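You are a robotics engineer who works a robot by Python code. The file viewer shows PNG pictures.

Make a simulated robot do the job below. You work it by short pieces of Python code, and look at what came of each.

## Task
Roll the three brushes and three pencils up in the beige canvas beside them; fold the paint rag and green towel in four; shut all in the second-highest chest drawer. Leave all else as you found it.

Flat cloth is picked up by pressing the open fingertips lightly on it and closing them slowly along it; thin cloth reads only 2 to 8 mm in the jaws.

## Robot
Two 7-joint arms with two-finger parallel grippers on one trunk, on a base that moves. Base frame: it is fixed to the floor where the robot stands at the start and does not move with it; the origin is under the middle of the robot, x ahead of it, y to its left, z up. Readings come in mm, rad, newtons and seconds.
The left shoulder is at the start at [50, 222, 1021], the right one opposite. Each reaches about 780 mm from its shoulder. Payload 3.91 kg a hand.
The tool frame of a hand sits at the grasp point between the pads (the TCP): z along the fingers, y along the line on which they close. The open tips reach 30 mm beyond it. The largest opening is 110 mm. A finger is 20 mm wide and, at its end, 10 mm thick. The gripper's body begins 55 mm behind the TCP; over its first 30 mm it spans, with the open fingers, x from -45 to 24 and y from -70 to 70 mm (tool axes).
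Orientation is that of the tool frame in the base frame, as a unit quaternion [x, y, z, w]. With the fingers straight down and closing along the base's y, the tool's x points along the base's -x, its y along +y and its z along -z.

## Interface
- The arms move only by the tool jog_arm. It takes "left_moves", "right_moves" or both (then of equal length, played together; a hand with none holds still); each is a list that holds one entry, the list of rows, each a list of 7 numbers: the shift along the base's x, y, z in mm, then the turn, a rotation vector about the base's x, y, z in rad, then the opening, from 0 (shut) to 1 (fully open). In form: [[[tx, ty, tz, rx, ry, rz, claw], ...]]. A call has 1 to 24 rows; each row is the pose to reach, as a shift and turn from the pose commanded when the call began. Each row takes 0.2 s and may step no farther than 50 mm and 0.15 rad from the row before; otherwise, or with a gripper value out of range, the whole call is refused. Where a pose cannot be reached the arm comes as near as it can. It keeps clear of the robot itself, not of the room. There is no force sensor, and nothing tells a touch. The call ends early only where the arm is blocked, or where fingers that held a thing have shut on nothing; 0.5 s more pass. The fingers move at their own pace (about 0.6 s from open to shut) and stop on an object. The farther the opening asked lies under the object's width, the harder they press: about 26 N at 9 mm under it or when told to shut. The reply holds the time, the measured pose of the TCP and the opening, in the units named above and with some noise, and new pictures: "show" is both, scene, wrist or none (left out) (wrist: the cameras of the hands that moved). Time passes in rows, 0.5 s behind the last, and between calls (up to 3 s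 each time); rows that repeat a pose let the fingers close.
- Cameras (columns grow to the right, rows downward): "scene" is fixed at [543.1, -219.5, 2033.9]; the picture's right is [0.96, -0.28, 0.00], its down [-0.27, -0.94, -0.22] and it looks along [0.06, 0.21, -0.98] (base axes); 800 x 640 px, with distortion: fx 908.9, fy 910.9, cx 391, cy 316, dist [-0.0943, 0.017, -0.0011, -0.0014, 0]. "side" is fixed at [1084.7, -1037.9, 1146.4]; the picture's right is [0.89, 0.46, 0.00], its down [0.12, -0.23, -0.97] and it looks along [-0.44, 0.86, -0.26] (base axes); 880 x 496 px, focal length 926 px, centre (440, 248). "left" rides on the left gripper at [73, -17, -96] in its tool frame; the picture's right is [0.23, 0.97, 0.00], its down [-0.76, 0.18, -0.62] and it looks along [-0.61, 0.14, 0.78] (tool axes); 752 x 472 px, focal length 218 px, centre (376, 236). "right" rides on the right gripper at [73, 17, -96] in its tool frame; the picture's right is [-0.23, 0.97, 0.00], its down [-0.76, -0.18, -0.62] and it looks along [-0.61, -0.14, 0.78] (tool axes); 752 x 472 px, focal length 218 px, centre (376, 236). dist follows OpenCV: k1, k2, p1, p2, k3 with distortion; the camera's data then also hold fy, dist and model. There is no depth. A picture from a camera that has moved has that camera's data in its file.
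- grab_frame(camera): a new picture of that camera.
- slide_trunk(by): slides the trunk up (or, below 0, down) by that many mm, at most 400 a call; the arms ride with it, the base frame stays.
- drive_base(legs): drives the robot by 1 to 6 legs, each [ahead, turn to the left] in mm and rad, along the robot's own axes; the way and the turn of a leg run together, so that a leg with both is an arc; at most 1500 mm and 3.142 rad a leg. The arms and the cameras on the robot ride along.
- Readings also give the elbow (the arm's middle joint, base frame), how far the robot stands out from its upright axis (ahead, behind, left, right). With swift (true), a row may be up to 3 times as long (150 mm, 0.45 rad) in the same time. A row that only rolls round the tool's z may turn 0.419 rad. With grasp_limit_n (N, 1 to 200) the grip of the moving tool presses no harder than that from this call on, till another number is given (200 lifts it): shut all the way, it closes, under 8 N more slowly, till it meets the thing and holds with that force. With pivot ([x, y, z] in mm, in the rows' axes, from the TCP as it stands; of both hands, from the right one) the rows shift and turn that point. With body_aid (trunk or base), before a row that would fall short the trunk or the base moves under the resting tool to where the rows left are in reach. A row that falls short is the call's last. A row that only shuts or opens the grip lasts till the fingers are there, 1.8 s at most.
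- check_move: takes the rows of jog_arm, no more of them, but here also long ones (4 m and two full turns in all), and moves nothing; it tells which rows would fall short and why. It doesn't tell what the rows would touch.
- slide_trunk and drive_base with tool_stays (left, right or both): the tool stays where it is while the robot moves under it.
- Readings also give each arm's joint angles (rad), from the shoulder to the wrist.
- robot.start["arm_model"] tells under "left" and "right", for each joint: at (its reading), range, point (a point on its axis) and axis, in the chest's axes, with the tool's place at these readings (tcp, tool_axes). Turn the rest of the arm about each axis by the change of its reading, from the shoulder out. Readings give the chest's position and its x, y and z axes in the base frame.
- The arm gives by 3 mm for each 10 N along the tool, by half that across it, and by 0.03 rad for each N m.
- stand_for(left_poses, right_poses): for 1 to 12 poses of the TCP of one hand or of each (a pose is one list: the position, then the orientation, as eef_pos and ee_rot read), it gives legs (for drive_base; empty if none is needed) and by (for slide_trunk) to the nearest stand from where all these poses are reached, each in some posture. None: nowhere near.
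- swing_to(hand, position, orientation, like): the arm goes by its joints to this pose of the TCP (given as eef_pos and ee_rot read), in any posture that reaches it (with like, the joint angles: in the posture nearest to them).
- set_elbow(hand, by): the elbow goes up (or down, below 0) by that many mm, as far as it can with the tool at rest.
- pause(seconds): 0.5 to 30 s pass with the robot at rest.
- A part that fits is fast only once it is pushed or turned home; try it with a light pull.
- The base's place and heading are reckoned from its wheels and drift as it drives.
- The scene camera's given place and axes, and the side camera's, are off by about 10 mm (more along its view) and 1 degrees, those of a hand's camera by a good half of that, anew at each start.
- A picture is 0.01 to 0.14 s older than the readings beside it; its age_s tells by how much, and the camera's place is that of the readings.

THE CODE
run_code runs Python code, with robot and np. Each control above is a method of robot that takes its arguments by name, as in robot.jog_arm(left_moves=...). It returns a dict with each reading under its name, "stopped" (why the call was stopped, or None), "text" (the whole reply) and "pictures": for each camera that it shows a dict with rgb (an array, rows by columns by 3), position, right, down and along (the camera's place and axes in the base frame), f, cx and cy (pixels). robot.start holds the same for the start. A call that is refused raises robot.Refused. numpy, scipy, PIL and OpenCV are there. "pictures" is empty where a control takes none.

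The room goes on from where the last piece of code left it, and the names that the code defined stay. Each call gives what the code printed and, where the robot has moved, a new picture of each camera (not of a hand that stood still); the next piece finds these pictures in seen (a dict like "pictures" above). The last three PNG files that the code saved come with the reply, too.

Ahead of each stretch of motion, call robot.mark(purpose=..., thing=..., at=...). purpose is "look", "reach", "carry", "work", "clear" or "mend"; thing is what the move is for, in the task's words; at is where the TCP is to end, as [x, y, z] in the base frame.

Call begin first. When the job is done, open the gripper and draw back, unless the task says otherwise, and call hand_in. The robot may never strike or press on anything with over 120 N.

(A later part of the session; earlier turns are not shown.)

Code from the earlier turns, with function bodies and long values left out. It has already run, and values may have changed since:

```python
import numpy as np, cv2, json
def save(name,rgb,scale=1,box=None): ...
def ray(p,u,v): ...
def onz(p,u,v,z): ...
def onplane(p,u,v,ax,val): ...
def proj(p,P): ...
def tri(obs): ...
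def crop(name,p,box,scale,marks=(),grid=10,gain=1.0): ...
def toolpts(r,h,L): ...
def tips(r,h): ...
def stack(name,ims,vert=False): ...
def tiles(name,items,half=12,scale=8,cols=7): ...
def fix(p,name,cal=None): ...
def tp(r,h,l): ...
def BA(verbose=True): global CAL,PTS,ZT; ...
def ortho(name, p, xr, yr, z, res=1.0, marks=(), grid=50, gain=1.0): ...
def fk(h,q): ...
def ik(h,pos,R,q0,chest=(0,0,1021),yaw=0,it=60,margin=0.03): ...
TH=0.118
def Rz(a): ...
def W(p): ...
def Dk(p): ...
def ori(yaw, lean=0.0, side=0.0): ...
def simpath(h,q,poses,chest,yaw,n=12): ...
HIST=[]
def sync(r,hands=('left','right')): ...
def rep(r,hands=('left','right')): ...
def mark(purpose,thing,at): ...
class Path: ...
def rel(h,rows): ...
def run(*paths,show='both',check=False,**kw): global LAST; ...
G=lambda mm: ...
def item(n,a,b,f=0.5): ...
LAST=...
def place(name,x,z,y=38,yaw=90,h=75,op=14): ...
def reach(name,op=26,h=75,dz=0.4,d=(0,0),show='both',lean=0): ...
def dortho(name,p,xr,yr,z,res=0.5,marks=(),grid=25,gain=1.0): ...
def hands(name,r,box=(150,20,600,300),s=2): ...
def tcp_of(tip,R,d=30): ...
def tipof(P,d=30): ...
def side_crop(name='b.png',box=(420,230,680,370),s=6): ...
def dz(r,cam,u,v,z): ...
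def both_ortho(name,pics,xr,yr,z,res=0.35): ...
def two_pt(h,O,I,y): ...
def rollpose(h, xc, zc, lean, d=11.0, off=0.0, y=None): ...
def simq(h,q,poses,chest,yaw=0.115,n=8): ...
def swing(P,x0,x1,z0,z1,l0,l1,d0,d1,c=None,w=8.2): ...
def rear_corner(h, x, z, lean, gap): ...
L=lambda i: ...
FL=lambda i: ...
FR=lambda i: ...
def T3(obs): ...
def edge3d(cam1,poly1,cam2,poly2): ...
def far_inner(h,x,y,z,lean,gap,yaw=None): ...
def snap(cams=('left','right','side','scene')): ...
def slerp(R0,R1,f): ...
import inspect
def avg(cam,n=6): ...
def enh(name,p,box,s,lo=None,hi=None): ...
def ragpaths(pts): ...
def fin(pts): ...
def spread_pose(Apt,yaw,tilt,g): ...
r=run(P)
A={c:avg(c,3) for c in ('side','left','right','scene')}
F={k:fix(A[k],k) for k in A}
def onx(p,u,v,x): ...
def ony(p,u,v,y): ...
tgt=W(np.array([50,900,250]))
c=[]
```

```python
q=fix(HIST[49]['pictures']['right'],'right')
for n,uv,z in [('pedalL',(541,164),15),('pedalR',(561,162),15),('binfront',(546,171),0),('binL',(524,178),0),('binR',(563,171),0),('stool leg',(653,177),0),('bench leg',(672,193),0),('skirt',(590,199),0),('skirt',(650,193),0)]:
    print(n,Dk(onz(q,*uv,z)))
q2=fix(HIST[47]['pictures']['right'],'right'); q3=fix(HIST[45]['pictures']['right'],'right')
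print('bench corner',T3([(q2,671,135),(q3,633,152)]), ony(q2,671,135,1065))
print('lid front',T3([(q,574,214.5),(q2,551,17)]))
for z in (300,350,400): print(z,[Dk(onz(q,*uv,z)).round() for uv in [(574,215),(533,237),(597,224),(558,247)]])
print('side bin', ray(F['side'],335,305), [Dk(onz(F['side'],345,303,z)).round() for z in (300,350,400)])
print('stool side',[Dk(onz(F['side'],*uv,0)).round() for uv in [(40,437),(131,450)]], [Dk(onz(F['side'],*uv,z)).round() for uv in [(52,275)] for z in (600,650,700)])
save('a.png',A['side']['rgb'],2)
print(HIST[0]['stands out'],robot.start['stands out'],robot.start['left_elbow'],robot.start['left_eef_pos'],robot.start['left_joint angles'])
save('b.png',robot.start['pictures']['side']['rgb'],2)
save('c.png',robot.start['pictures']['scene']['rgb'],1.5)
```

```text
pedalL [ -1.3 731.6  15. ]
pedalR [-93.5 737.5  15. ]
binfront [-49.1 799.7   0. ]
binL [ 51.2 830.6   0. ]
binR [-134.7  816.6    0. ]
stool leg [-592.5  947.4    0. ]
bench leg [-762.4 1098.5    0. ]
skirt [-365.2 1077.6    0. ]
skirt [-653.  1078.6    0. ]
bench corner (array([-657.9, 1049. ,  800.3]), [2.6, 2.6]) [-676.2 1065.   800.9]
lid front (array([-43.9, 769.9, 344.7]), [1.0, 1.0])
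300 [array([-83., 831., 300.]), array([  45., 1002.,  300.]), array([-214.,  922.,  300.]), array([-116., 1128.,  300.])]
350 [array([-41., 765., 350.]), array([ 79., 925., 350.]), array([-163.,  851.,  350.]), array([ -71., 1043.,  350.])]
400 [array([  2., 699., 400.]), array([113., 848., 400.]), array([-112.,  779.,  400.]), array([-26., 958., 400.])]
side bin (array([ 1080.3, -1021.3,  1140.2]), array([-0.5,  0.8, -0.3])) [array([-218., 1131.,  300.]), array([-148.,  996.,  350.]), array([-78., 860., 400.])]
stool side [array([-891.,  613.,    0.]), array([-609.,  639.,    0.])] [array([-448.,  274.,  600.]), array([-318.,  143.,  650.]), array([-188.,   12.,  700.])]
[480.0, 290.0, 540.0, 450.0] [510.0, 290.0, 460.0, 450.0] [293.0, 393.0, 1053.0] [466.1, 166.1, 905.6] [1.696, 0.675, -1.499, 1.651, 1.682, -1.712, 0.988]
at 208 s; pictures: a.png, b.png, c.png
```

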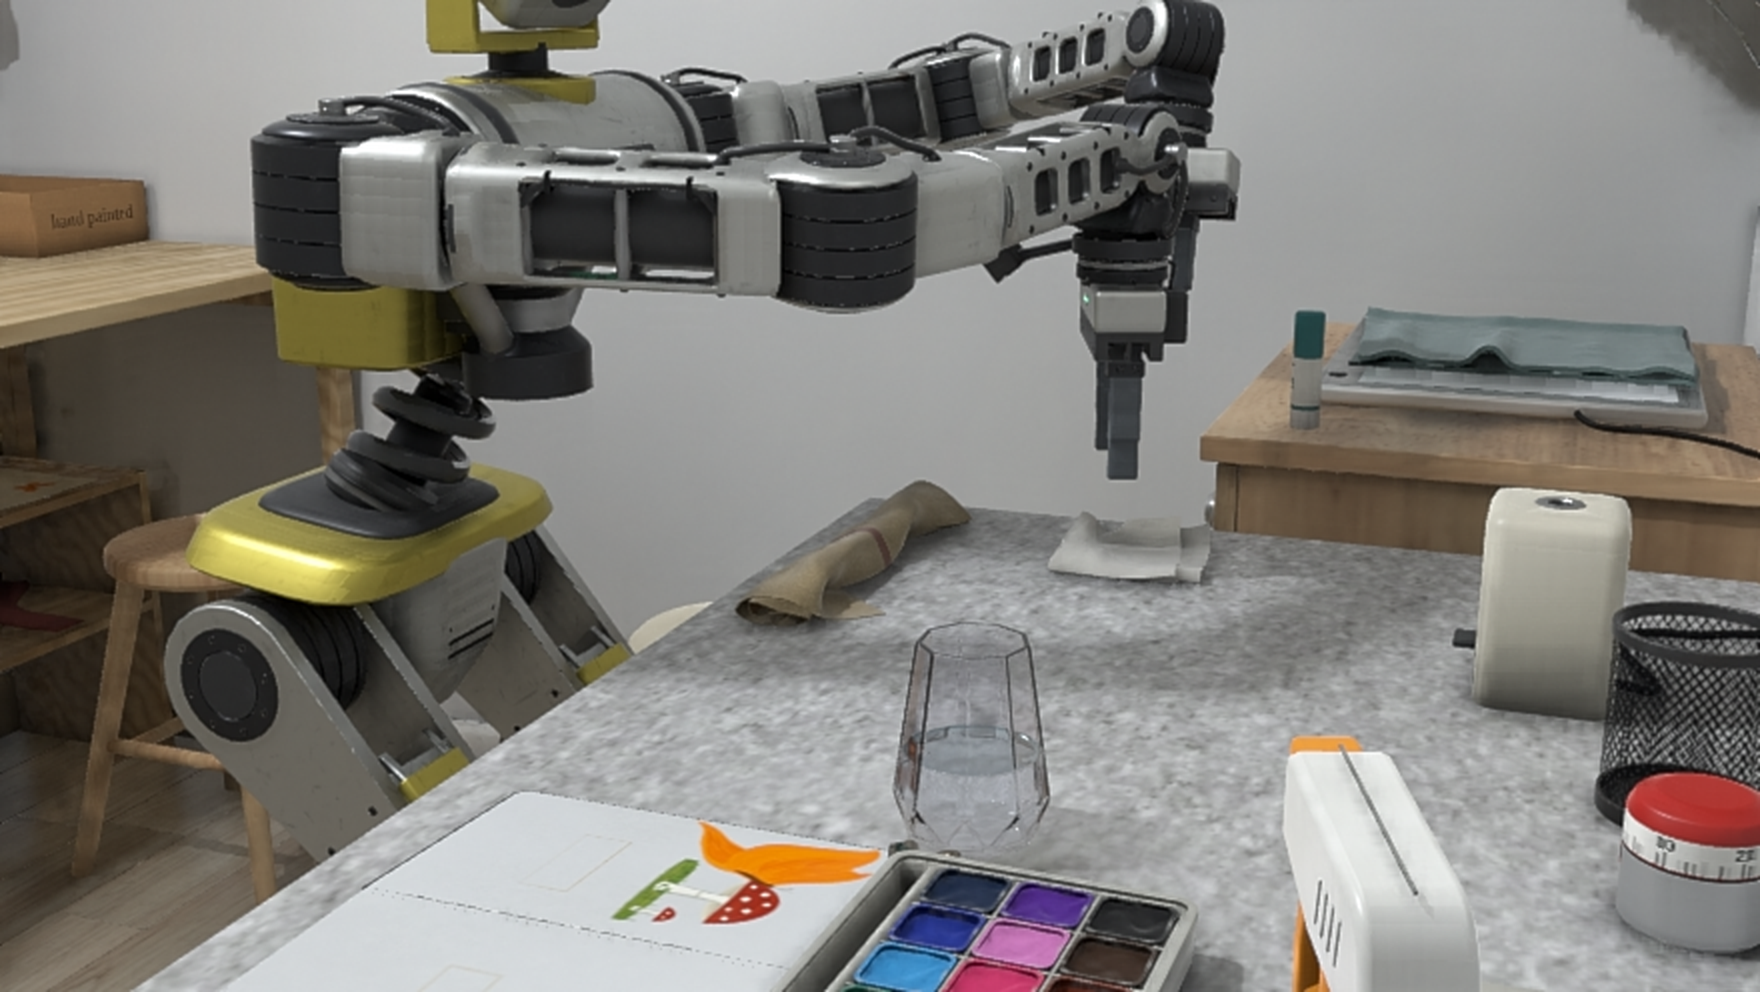

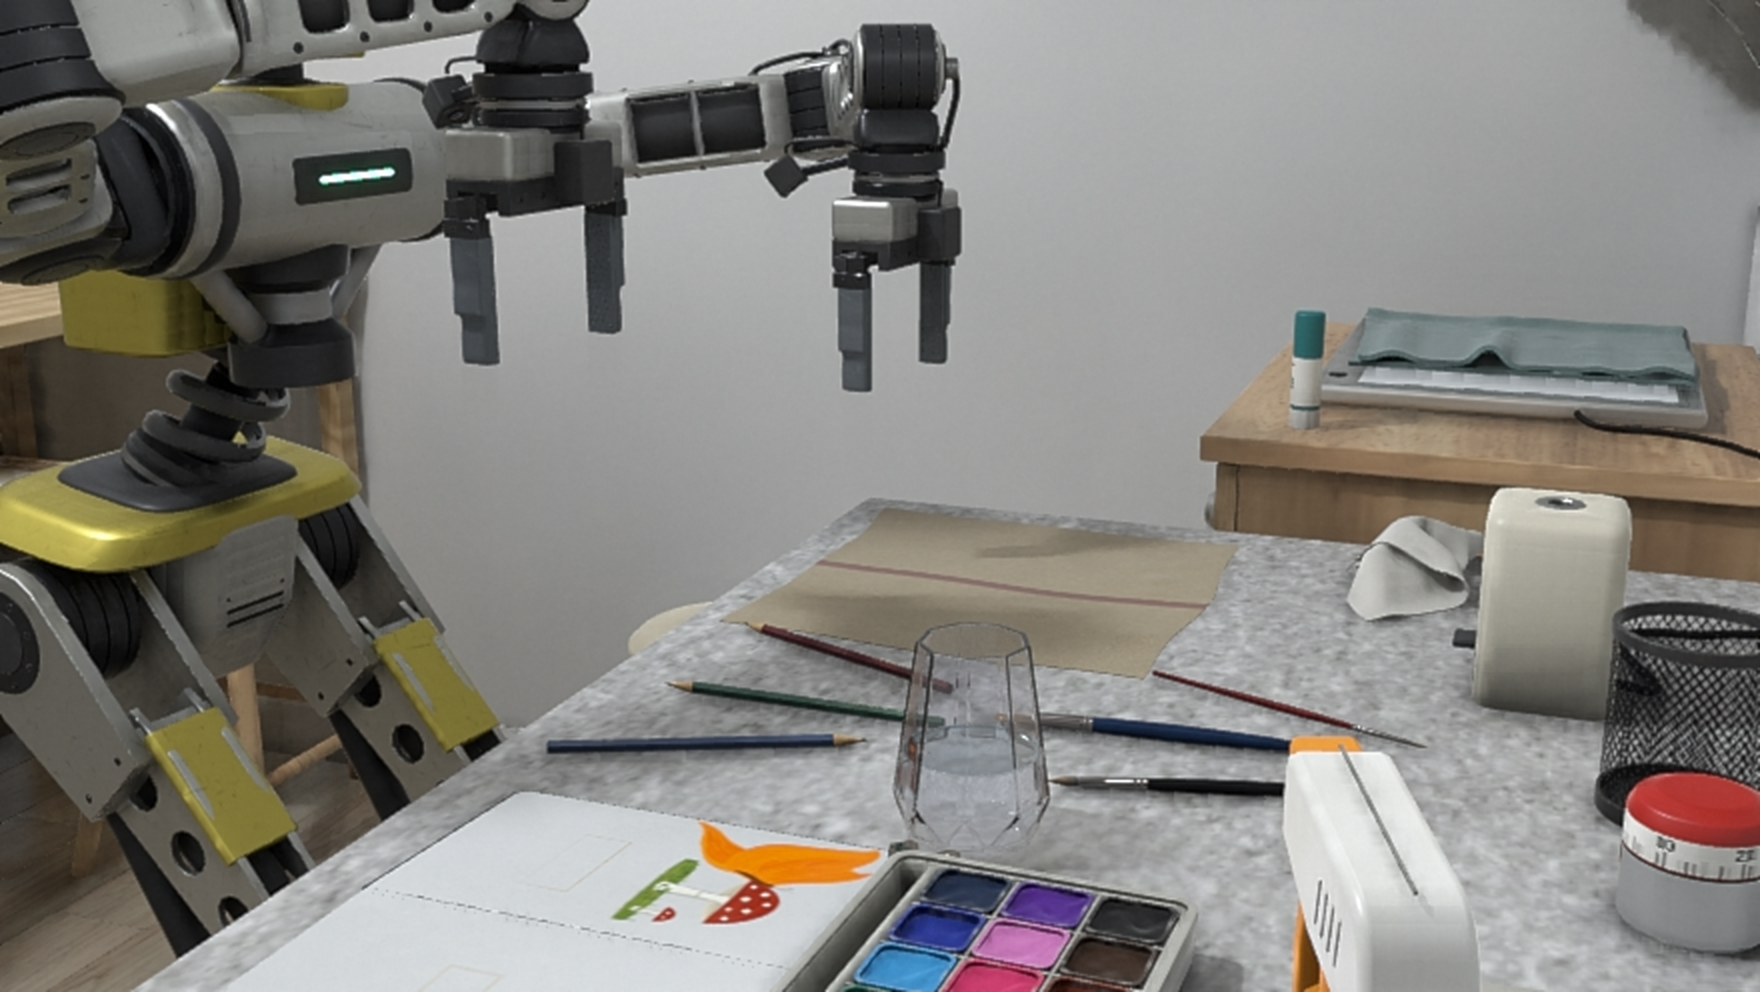

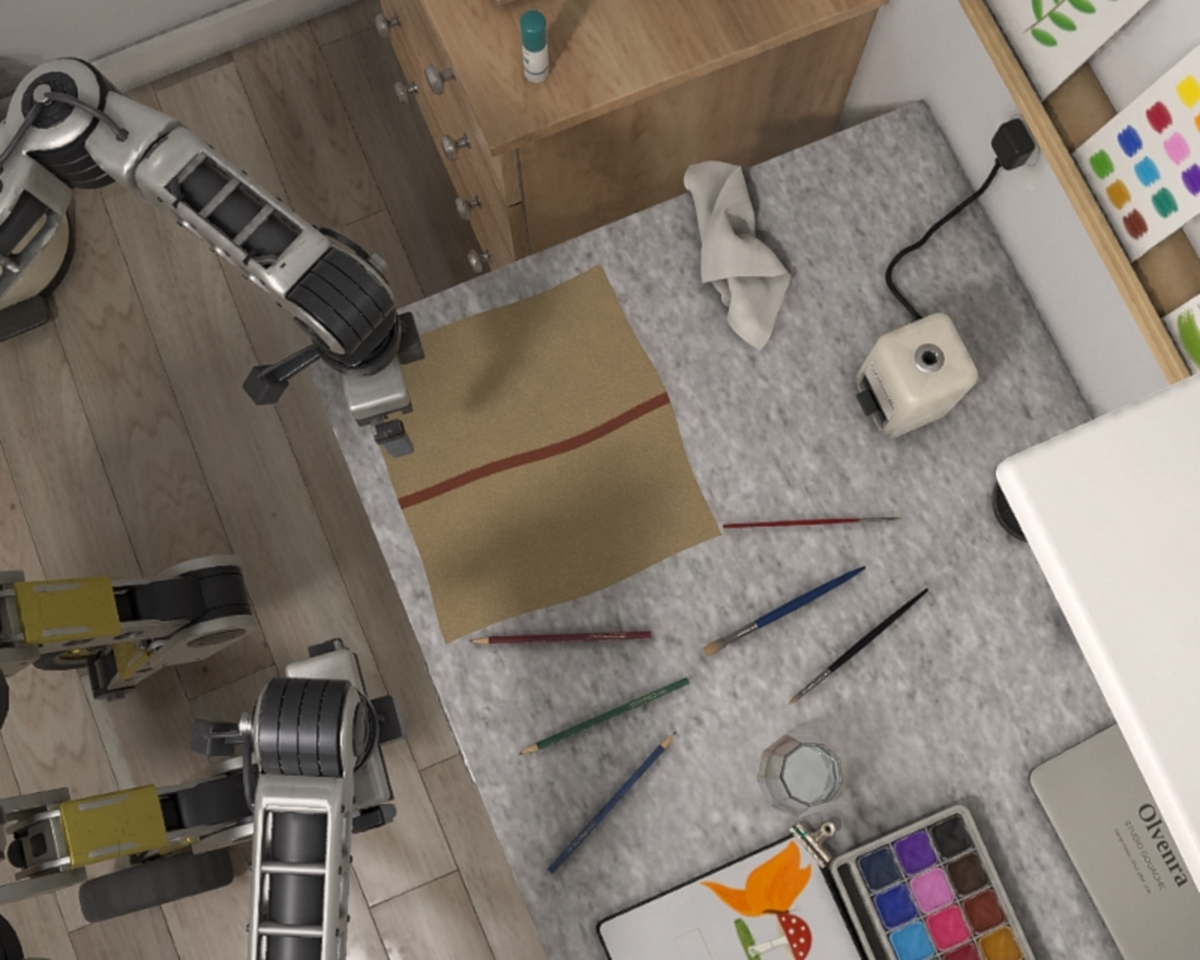

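```python
c=[]
for i,h in enumerate(HIST):
    b=np.array(h['robot x, y, heading'][:2]+[0])
    tgt=np.array([b[0]-100,b[1],60])
    for k,p in h['pictures'].items():
        if k in('left','right'):
            q=fix(p,k); d=tgt-q['position']
            if np.dot(d,q['along'])>0:
                u,v=proj(q,tgt)[:2]
                if 20<u<730 and 10<v<260: c.append((i,k,int(u),int(v),Dk(q['position']).round().tolist(),h['robot x, y, heading'][0]))
for x in c: print(x)
crop('a.png',robot.start['pictures']['scene'],(0,330,260,640),4,grid=20)
crop('b.png',A['scene'],(0,300,330,640),3.5,grid=20)
```

```text
(2, 'right', 556, 25, [639.0, -35.0, 876.0], 215.9)
(4, 'right', 549, 26, [617.0, -35.0, 876.0], 215.9)
(6, 'right', 553, 25, [627.0, -38.0, 884.0], 215.9)
(8, 'right', 552, 26, [634.0, -38.0, 884.0], 215.9)
(10, 'right', 551, 27, [629.0, -38.0, 887.0], 215.9)
(12, 'right', 549, 25, [627.0, -38.0, 889.0], 215.9)
(13, 'right', 569, 54, [682.0, -114.0, 875.0], 216.0)
(13, 'left', 177, 76, [691.0, 175.0, 873.0], 216.0)
(14, 'right', 563, 56, [671.0, -113.0, 875.0], 215.9)
(14, 'left', 183, 79, [680.0, 175.0, 873.0], 215.9)
(15, 'right', 657, 38, [600.0, -113.0, 909.0], 215.9)
(15, 'left', 94, 66, [608.0, 176.0, 909.0], 215.9)
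(18, 'right', 528, 58, [606.0, -100.0, 926.0], 215.9)
(18, 'left', 217, 78, [611.0, 165.0, 924.0], 215.9)
(21, 'right', 555, 52, [653.0, -101.0, 883.0], 215.9)
(21, 'left', 191, 74, [659.0, 162.0, 881.0], 215.9)
(22, 'right', 564, 49, [679.0, -99.0, 879.0], 215.9)
(22, 'left', 180, 71, [687.0, 162.0, 876.0], 215.9)
(24, 'right', 519, 64, [551.0, -110.0, 875.0], 216.0)
(24, 'left', 225, 89, [561.0, 178.0, 873.0], 216.0)
(25, 'right', 537, 56, [644.0, -111.0, 946.0], 215.9)
(25, 'left', 209, 80, [649.0, 178.0, 943.0], 215.9)
(26, 'right', 588, 44, [752.0, -110.0, 895.0], 215.9)
(26, 'left', 158, 71, [766.0, 179.0, 894.0], 215.9)
(28, 'right', 560, 47, [695.0, -95.0, 936.0], 216.0)
(28, 'left', 185, 70, [700.0, 162.0, 933.0], 216.0)
(29, 'right', 574, 44, [694.0, -95.0, 876.0], 215.8)
(29, 'left', 173, 72, [701.0, 161.0, 874.0], 215.8)
(30, 'right', 534, 51, [643.0, -95.0, 975.0], 215.9)
(30, 'left', 212, 73, [649.0, 162.0, 971.0], 215.9)
(32, 'right', 360, 98, [671.0, -95.0, 933.0], 215.9)
(35, 'left', 378, 112, [676.0, 162.0, 903.0], 215.9)
(38, 'right', 552, 49, [603.0, -95.0, 918.0], 216.0)
(38, 'left', 194, 75, [609.0, 161.0, 916.0], 216.0)
(39, 'right', 354, 102, [506.0, -96.0, 891.0], 215.9)
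(39, 'left', 383, 120, [510.0, 162.0, 871.0], 215.9)
(41, 'right', 502, 60, [544.0, -95.0, 966.0], 215.9)
(41, 'left', 241, 82, [550.0, 162.0, 964.0], 215.9)
(42, 'left', 144, 75, [783.0, 197.0, 873.0], 216.0)
(43, 'left', 104, 71, [781.0, 197.0, 872.0], 215.9)
(44, 'left', 134, 70, [754.0, 192.0, 947.0], 216.0)
(52, 'left', 226, 47, [629.0, 337.0, 1002.0], 215.9)
at 208 s; pictures: a.png, b.png
```

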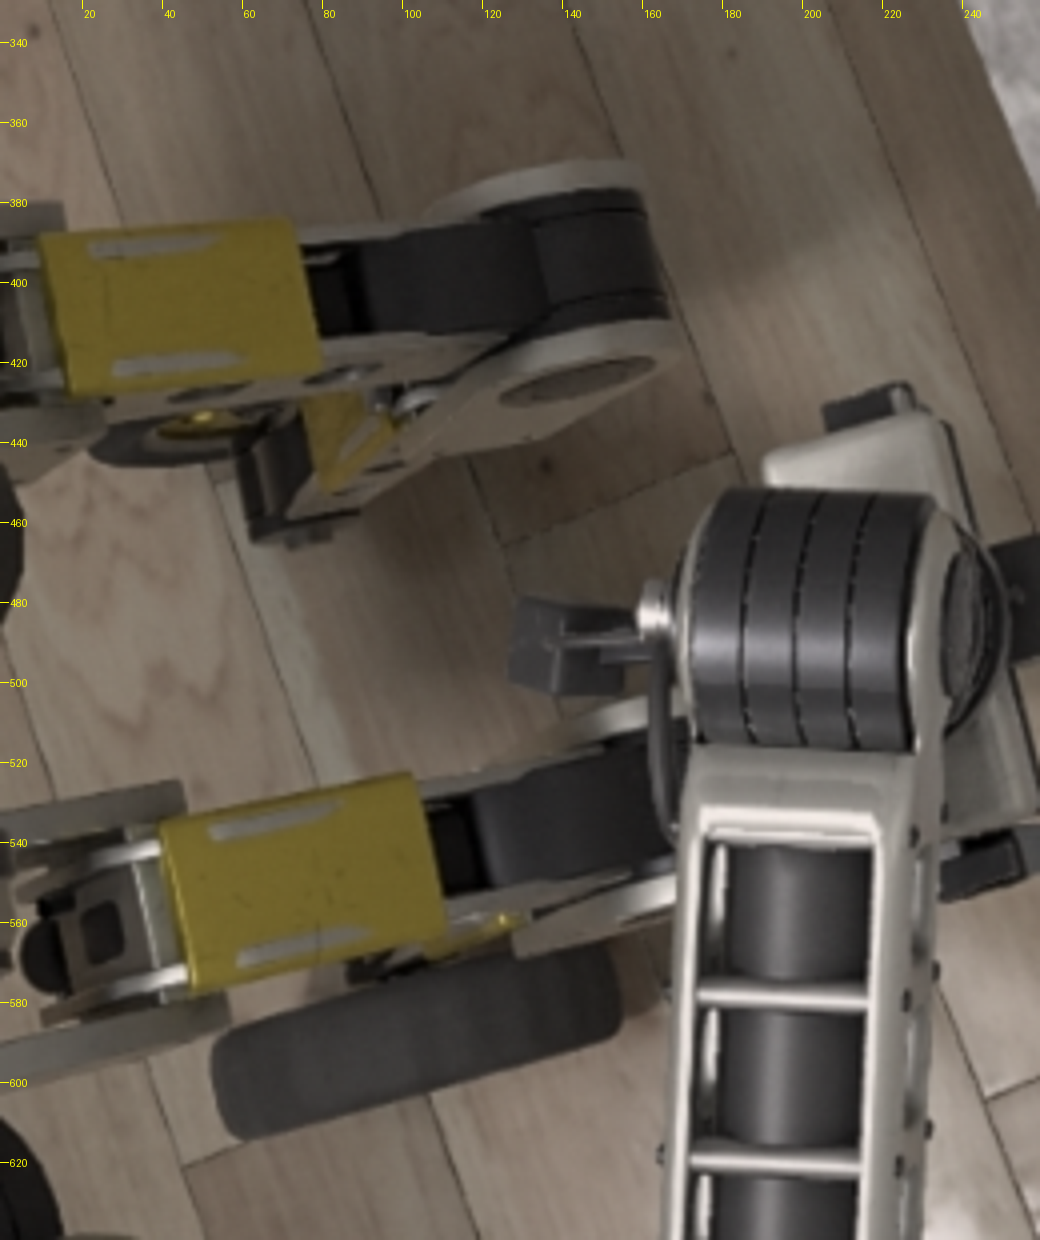

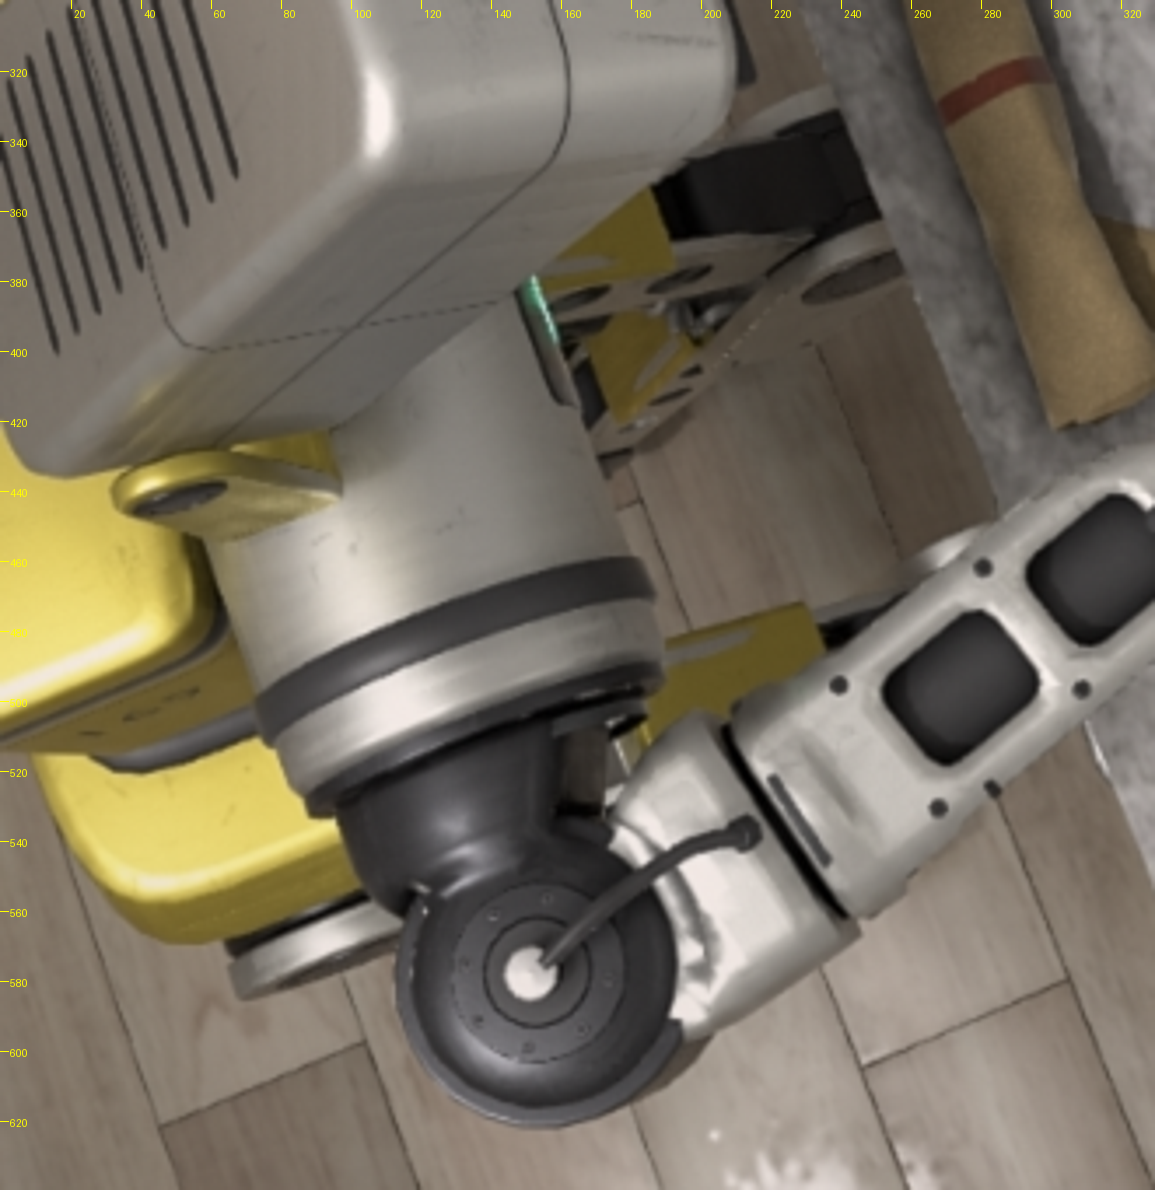

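```python
q=fix(robot.start['pictures']['scene'],'scene')
for uv in [(53,596),(58,613),(155,583),(150,565)]:
    print(uv,[onz(q,*uv,z).round() for z in (100,130)])
print('knee', [onz(q,165,400,z).round() for z in (300,350,400)], [onz(q,145,425,z).round() for z in (250,300,350)])
print('ankle', [onz(q,62,463,z).round() for z in (60,100,130)])
print('bin', [Dk(onz(q,*uv,0)).round() for uv in [(49,165),(33,200),(33,212),(0,226),(40,190)]])
crop('a.png',robot.start['pictures']['scene'],(0,60,160,260),5,grid=20)
save('b.png',HIST[52]['pictures']['left']['rgb'],3,(0,0,376,236))
print(robot.start['arm_model']['left'])
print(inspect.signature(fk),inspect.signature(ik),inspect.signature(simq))
```

```text
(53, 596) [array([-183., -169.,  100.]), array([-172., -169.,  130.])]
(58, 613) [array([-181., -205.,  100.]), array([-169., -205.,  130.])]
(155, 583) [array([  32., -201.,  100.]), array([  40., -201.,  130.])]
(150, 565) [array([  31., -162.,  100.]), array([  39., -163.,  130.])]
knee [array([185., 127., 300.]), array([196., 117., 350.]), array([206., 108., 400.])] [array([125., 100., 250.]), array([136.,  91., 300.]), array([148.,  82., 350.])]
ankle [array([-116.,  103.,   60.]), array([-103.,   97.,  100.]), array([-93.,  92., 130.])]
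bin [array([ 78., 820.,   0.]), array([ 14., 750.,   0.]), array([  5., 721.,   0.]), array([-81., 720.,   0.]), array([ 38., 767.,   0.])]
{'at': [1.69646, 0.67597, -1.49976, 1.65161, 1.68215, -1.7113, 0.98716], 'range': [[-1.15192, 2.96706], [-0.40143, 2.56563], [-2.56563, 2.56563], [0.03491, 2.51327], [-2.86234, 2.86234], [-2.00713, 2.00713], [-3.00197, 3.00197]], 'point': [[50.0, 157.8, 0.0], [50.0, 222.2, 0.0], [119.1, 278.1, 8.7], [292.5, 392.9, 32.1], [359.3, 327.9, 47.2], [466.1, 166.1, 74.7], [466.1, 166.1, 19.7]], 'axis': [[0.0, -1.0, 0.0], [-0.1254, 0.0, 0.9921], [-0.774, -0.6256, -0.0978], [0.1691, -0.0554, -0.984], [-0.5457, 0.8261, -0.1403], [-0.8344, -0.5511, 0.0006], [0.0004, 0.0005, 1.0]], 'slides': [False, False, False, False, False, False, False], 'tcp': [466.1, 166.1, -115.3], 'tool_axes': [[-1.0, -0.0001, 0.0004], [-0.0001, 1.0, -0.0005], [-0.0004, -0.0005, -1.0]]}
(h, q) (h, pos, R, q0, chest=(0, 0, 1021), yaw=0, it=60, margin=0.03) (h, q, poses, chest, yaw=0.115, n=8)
at 208 s; pictures: a.png, b.png
```

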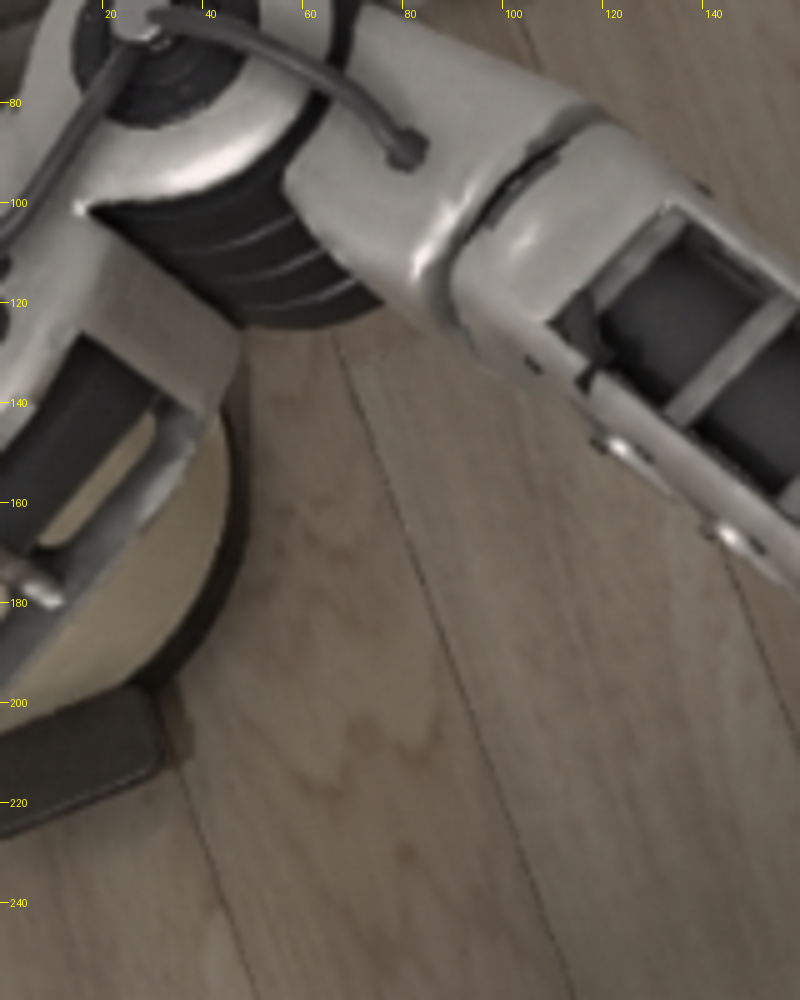

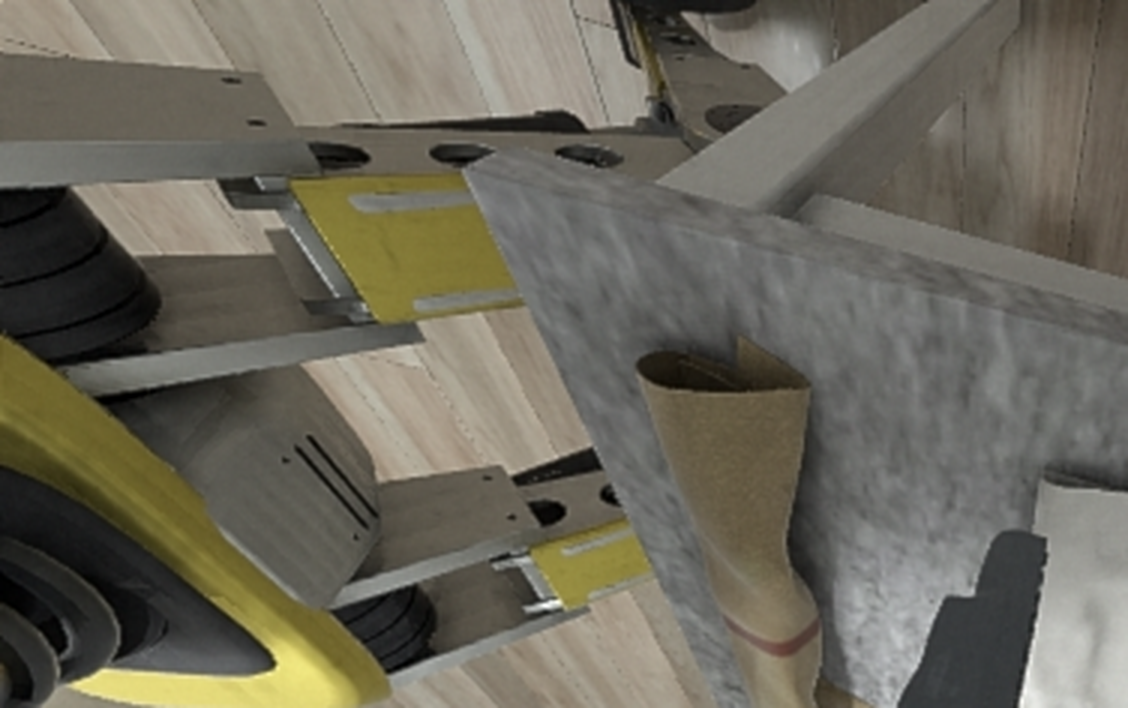

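```python
qs=fix(robot.start['pictures']['side'],'side')
for a,b in [((73,368),(48,577)),((115,432),(111,560)),((108,355),(39,536)),((149,415),(102,522)),((186,320),(17,428)),((226,375),(80,422))]:
    print(tri([(qs,*a),(q,*b)]))
for i,h in enumerate(HIST[:3]): print(i,h['stopped'],h['text'][:400],'\n')
# knee from left hand camera (HIST 52) and scene
qL=fix(HIST[52]['pictures']['left'],'left')
def rob(p,b=(215.9,10.6,0.115)):
    d=np.array(p,float)-[b[0],b[1],0]; c,s=np.cos(b[2]),np.sin(b[2]); return np.array([c*d[0]+s*d[1],-s*d[0]+c*d[1],d[2]])
for n,uv,yy in [('waist front',(296,185),0),('waist bottom',(292,195),0),('pelvis front R',(186,290),-150),('pelvis rear R',(95,280),-150),('belly',(250,275),0),('hip',(114,340),-165)]:
    o,d=ray(F['side'],*uv); o=rob(o); d=rob(d+[215.9,10.6,0]); t=(yy-o[1])/d[1]; print(n,(o+t*d).round())
crop('a.png',robot.start['pictures']['side'],(0,130,280,496),3,grid=20)
```

```text
(array([  10.8, -151.2,  621.9]), [0.3, 0.3])
(array([  84.5, -149.7,  535.1]), [1.4, 1.4])
(array([ 10.5, -86. , 619.5]), [0.7, 0.7])
(array([ 85.4, -85.3, 535.5]), [0.1, 0.1])
(array([ 11.6,  86.3, 622.2]), [1.2, 1.2])
(array([ 88.2,  85.8, 537.5]), [1.4, 1.4])
0 None clock: 8.9
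left_eef_pos: [602.8, 348.5, 890.1]
left_ee_rot: [0.665, 0.747, 0.001, 0.002]
left_finger_gap: 40.0
left_joint angles: [1.614, 1.073, -1.428, 1.843, 1.641, -1.735, -0.792]
left_elbow: [366.0, 507.0, 1030.0]
right_eef_pos: [607.0, -75.8, 969.4]
right_ee_rot: [-0.057, 0.998, -0.001, 0.0]
right_finger_gap: 110.2
right_joint angles: [1.969, 0.689, -1.574, 1.913, -1.196, 1.703, -1.894]
right 

1 None clock: 16.4
left_eef_pos: [602.8, 348.1, 890.0]
left_ee_rot: [0.663, 0.748, 0.001, 0.002]
left_finger_gap: 40.0
left_joint angles: [1.642, 1.073, -1.463, 1.843, 1.651, -1.724, -0.789]
left_elbow: [366.0, 507.0, 1034.0]
right_eef_pos: [554.8, -79.2, 780.3]
right_ee_rot: [0.126, 0.992, 0.002, 0.0]
right_finger_gap: 6.5
right_joint angles: [1.485, 0.763, -1.67, 2.213, 1.426, -1.478, 1.829]
right_elbo 

2 None clock: 21.1
left_eef_pos: [603.1, 348.1, 890.0]
left_ee_rot: [0.663, 0.748, 0.0, 0.001]
left_finger_gap: 40.0
left_joint angles: [1.641, 1.073, -1.463, 1.843, 1.649, -1.721, -0.789]
left_elbow: [366.0, 507.0, 1034.0]
right_eef_pos: [646.1, 115.2, 782.2]
right_ee_rot: [0.748, -0.663, -0.002, 0.001]
right_finger_gap: 13.7
right_joint angles: [1.497, 0.056, -1.639, 1.351, 1.52, -1.485, -0.278]
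right_ 

waist front [ 86.   0. 891.]
waist bottom [ 78.   0. 876.]
pelvis front R [  -2. -150.  770.]
pelvis rear R [-153. -150.  768.]
belly [  1.   0. 749.]
hip [-117. -165.  689.]
at 208 s; pictures: a.png
```

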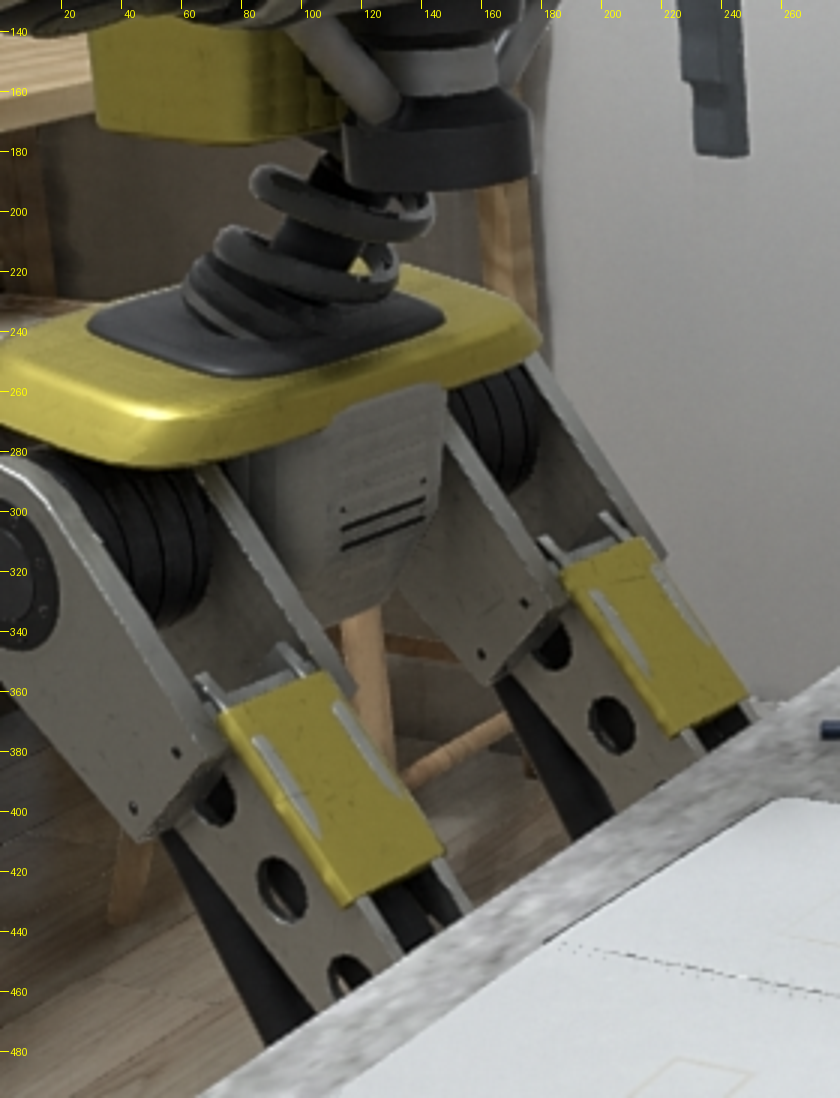

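```python
def simdrive(s,legs,step=10):
    x,y,t=s; out=[(x,y,t)]
    for a,w in legs:
        n=max(int(abs(a)/step),int(abs(w)/0.05),1)
        for i in range(n):
            x+=a/n*np.cos(t+w/n/2); y+=a/n*np.sin(t+w/n/2); t+=w/n; out.append((x,y,t))
    return np.array(out)
def basedesk(r):
    b=r['robot x, y, heading']; p=Dk(np.array([b[0],b[1],0.])); return (p[0],p[1],b[2]-TH)
s0=basedesk(LAST if isinstance(LAST,dict) and 'robot x, y, heading' in LAST else r); print(s0)
rad=np.radians
legs=[[-287*rad(40),rad(40)],[100*rad(40),rad(40)],[425,0],[100*rad(80),-rad(80)]]
T=simdrive(s0,legs); print(T[-1])
print('pedal',np.min(np.hypot(T[:,0]-10,T[:,1]-720)),'leg',np.min(np.hypot(T[30:,0]-450,T[30:,1]-212)))
for n,(px,py,rr) in dict(elbow=(320,360,62),lhand=(470,130,75),lcam=(440,215,30)).items():
    print(n,np.max(T[:,1]+px*np.sin(T[:,2])+py*np.cos(T[:,2])+rr))
PL,PR=Path('left'),Path('right')
PR.to(np.array([690,-150,1010]),ori(0,25,0),G(44),n=9,via=[(660,40,950)])
PL.to(np.array([680,110,1010]),ori(-90,20,-10),G(34),n=9,via=[(655,230,1000)])
run(PL,PR,check=True)
ch=np.array(r['chest position'])
print(simq('left',r['left_joint angles'],[(W(PL.p),PL.R)],ch))
print(simq('right',r['right_joint angles'],[(W(PR.p),PR.R)],ch))
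```

```text
(np.float64(215.64654681318606), np.float64(-14.890830989181058), -0.002999999999999989)
[239.1 478.3  -0. ]
pedal 311.2618980359699 leg 337.26542197188564
elbow 1000.6554346680649
lhand 976.4852805323925
lcam 949.329171501867
check 9 rows: every row is in reach
[(np.float64(0.0), [1.91, 0.97, -1.45, 1.92, 1.69, -1.55, -0.55], [438.0, 443.0, 1093.0])]
[(np.float64(0.0), [1.77, 0.38, -1.31, 1.65, 1.36, -1.76, 1.22], [539.0, -328.0, 1089.0])]
at 208 s; pictures: scene, side
```

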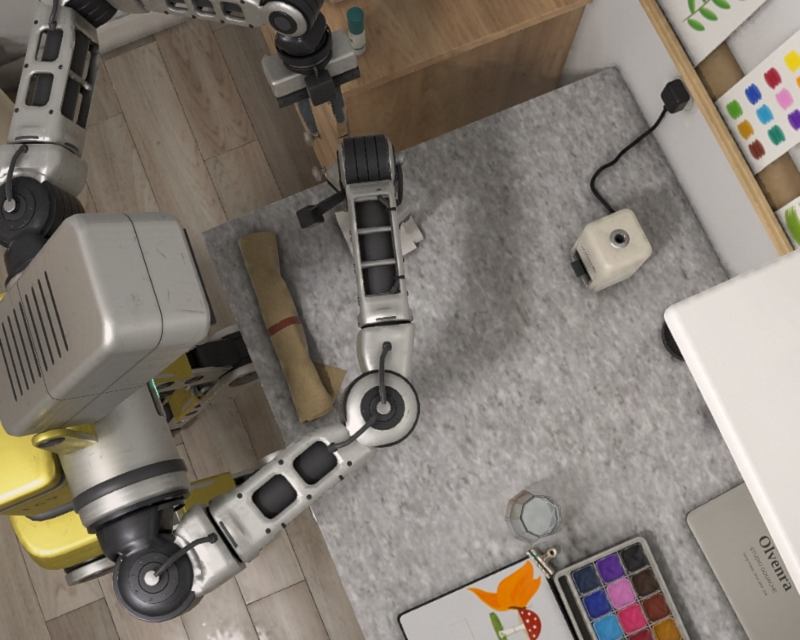

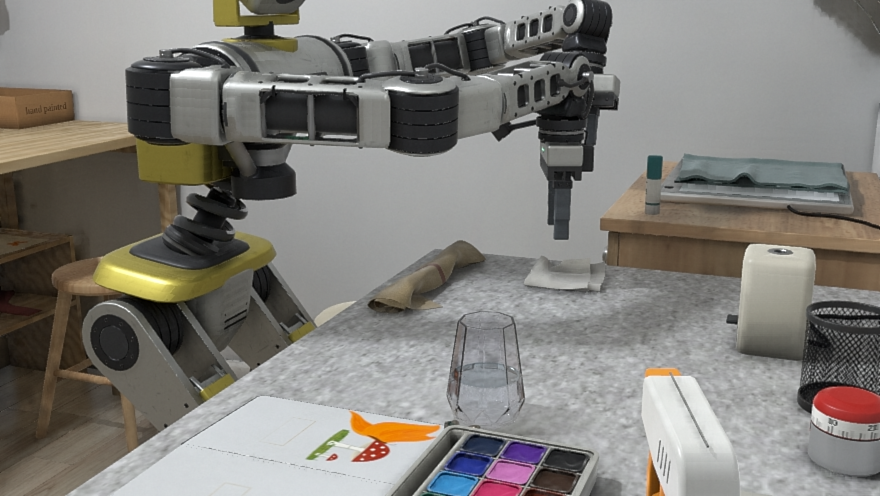

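```python
PL,PR=Path('left'),Path('right')
PR.to(np.array([690,-150,1010]),ori(0,25,0),G(44),n=9,via=[(660,40,950)])
PL.to(np.array([715,90,1010]),ori(-90,15,0),G(34),n=9,via=[(660,240,1000)])
mark('clear','paint rag',W(PR.p))
r=run(PL,PR,show='none')
print(r['left_elbow'],rob(r['left_elbow']),r['stands out'])
e=rob(r['left_elbow']); ym=np.max(T[:,1]+e[0]*np.sin(T[:,2])+e[1]*np.cos(T[:,2])+62); print('elbow max',ym)
assert ym<1025
mark('reach','green towel',W(np.array([715,580,1010])))
r=robot.drive_base(legs=[[float(a),float(w)] for a,w in legs[:3]]); sync(r); print(r['text']); print(basedesk(r))
```

```text
left desk [ 715.5   90.2 1009.7] err [ 0.5  0.3 -0.3] rot err 0.005 gap 34.6 q [1.93, 0.48, -1.53, 1.52, 1.66, -1.66, -0.52]
right desk [ 689.4 -150.7 1010.1] err [-0.6 -0.8  0.1] rot err 0.002 gap 44.3 q [1.74, 0.64, -1.26, 1.83, 1.4, -1.76, 1.13]
t 210.1 stopped None chest [212.9, 12.5, 1029.1]
[477.0, 387.0, 1125.9] [ 302.6  344.  1125.9] [540.0, 290.0, 400.0, 450.0]
elbow max 977.4776671714276
clock: 216.6
left_eef_pos: [-6.8, 914.8, 1010.1]
left_ee_rot: [0.02, 0.991, 0.131, 0.002]
left_finger_gap: 34.6
left_joint angles: [1.93, 0.483, -1.531, 1.529, 1.653, -1.66, -0.522]
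left_elbow: [-253.0, 727.0, 1126.0]
right_eef_pos: [232.5, 881.6, 1009.8]
right_ee_rot: [-0.679, 0.702, 0.15, 0.156]
right_finger_gap: 44.3
right_joint angles: [1.737, 0.641, -1.258, 1.829, 1.396, -1.766, 1.133]
right_elbow: [474.0, 690.0, 1077.0]
trunk travel left (down, up): [-271.0, 211.0]
robot x, y, heading: [79.5, 409.5, 1.536]
stands out: [540.0, 290.0, 400.0, 450.0]
chest position: [78.3, 409.5, 1029.1]
chest axes: [[0.0382, 0.9993, -0.0001], [-0.9993, 0.0382, 0.0], [0.0, 0.0001, 1.0]]
(np.float64(127.15610403198782), np.float64(397.2931225271919), 1.4180000000000001)
at 217 s; pictures: scene, right, left, side
```

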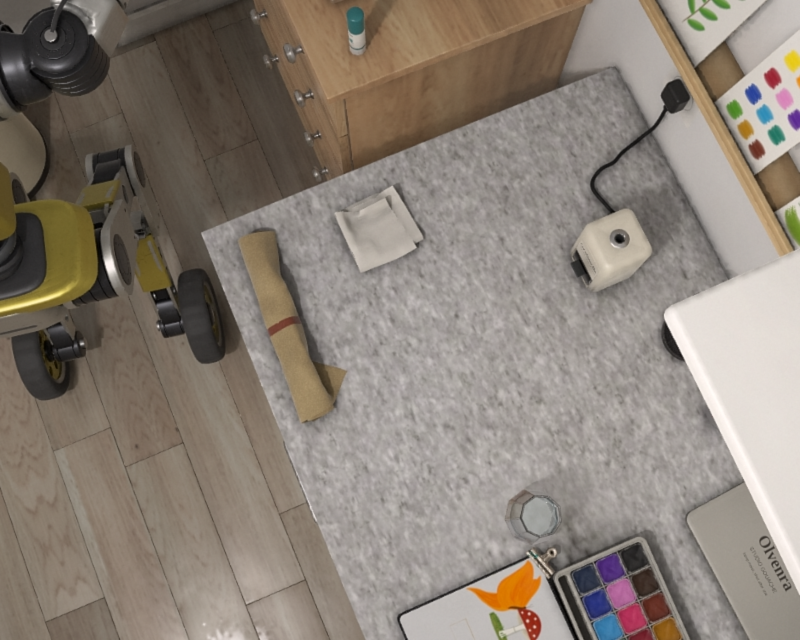

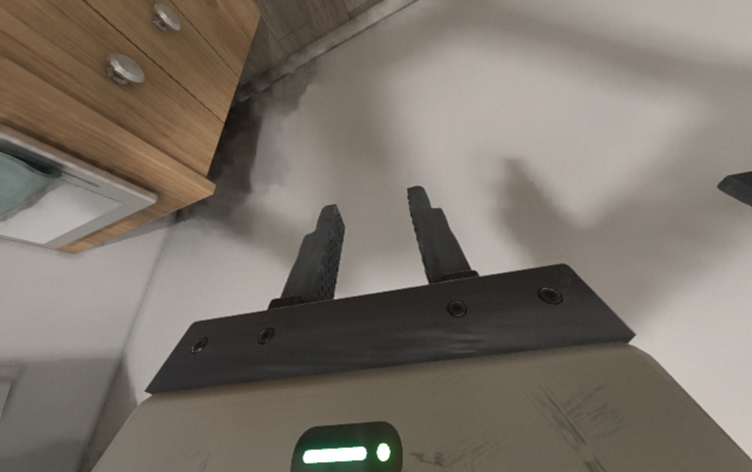

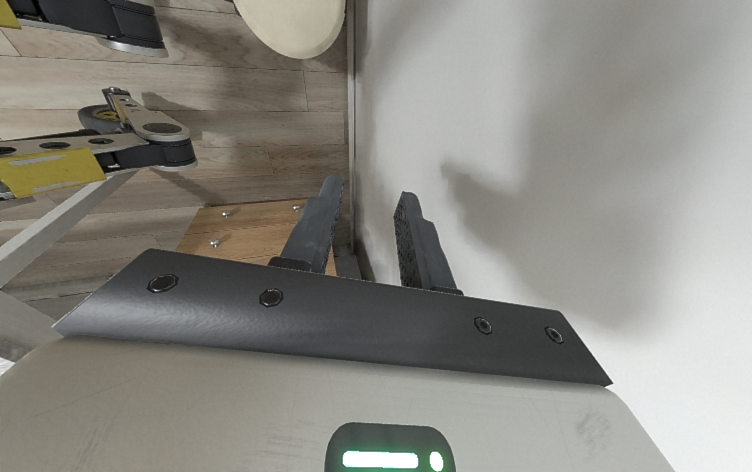

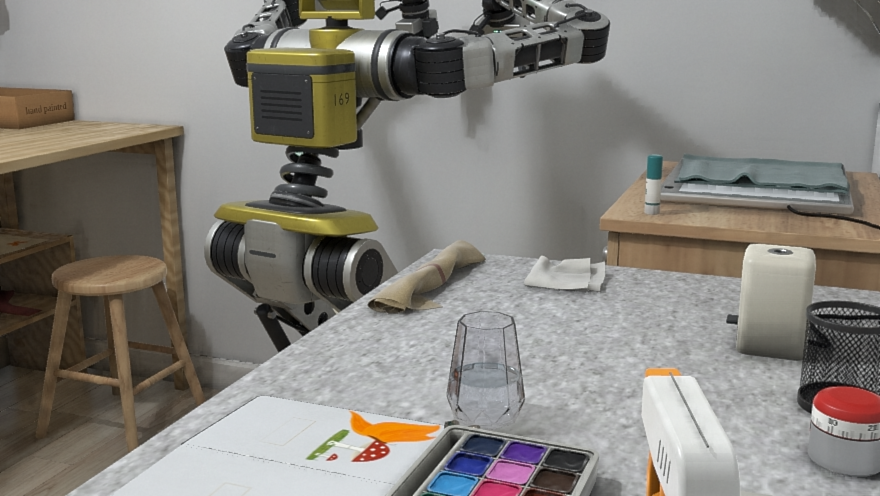

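```python
S=snap(); F={k:fix(S[k],k) for k in S}
b=r['robot x, y, heading']
for uv in [(192,269),(210,362),(47,399)]: print(rob(onz(F['scene'],*uv,120),b).round())
print('right shoulder',rob(onz(F['scene'],8,72,1029),b))
crop('a.png',S['scene'],(0,230,260,420),4,grid=20)
ROLLSCENE=F['scene']
dortho('b.png',F['scene'],(400,740),(-130,240),757,res=0.35)
print(Dk(onz(F['left'],349,100,0)),Dk(onz(F['right'],330,35,0)))
print(onx(F['right'],126,69,655),onx(F['right'],166,17,655),onx(F['left'],297,208,655),onx(F['left'],226,214,655),onx(F['left'],214,243,655))
print('chest far corner',Dk(onz(F['right'],215,186,798)),Dk(onz(F['right'],75,252,798)))
crop('c.png',S['right'],(0,100,240,280),4,grid=20)
```

```text
[  25. -193.  120.]
[-188. -189.  120.]
[-179.  172.  120.]
right shoulder [  34.9 -157.4 1029. ]
[ 216.9 1065.2    0. ] [ 485.  1083.7    0. ]
[655.  792.7 671.6] [655.  792.3 496.8] [655.  786.2 151.3] [655.  482.1 159.1] [655.  482.1 352.8]
chest far corner [621.2 926.7 798. ] [1063.2  941.7  798. ]
at 217 s; pictures: a.png, b.png, c.png
```

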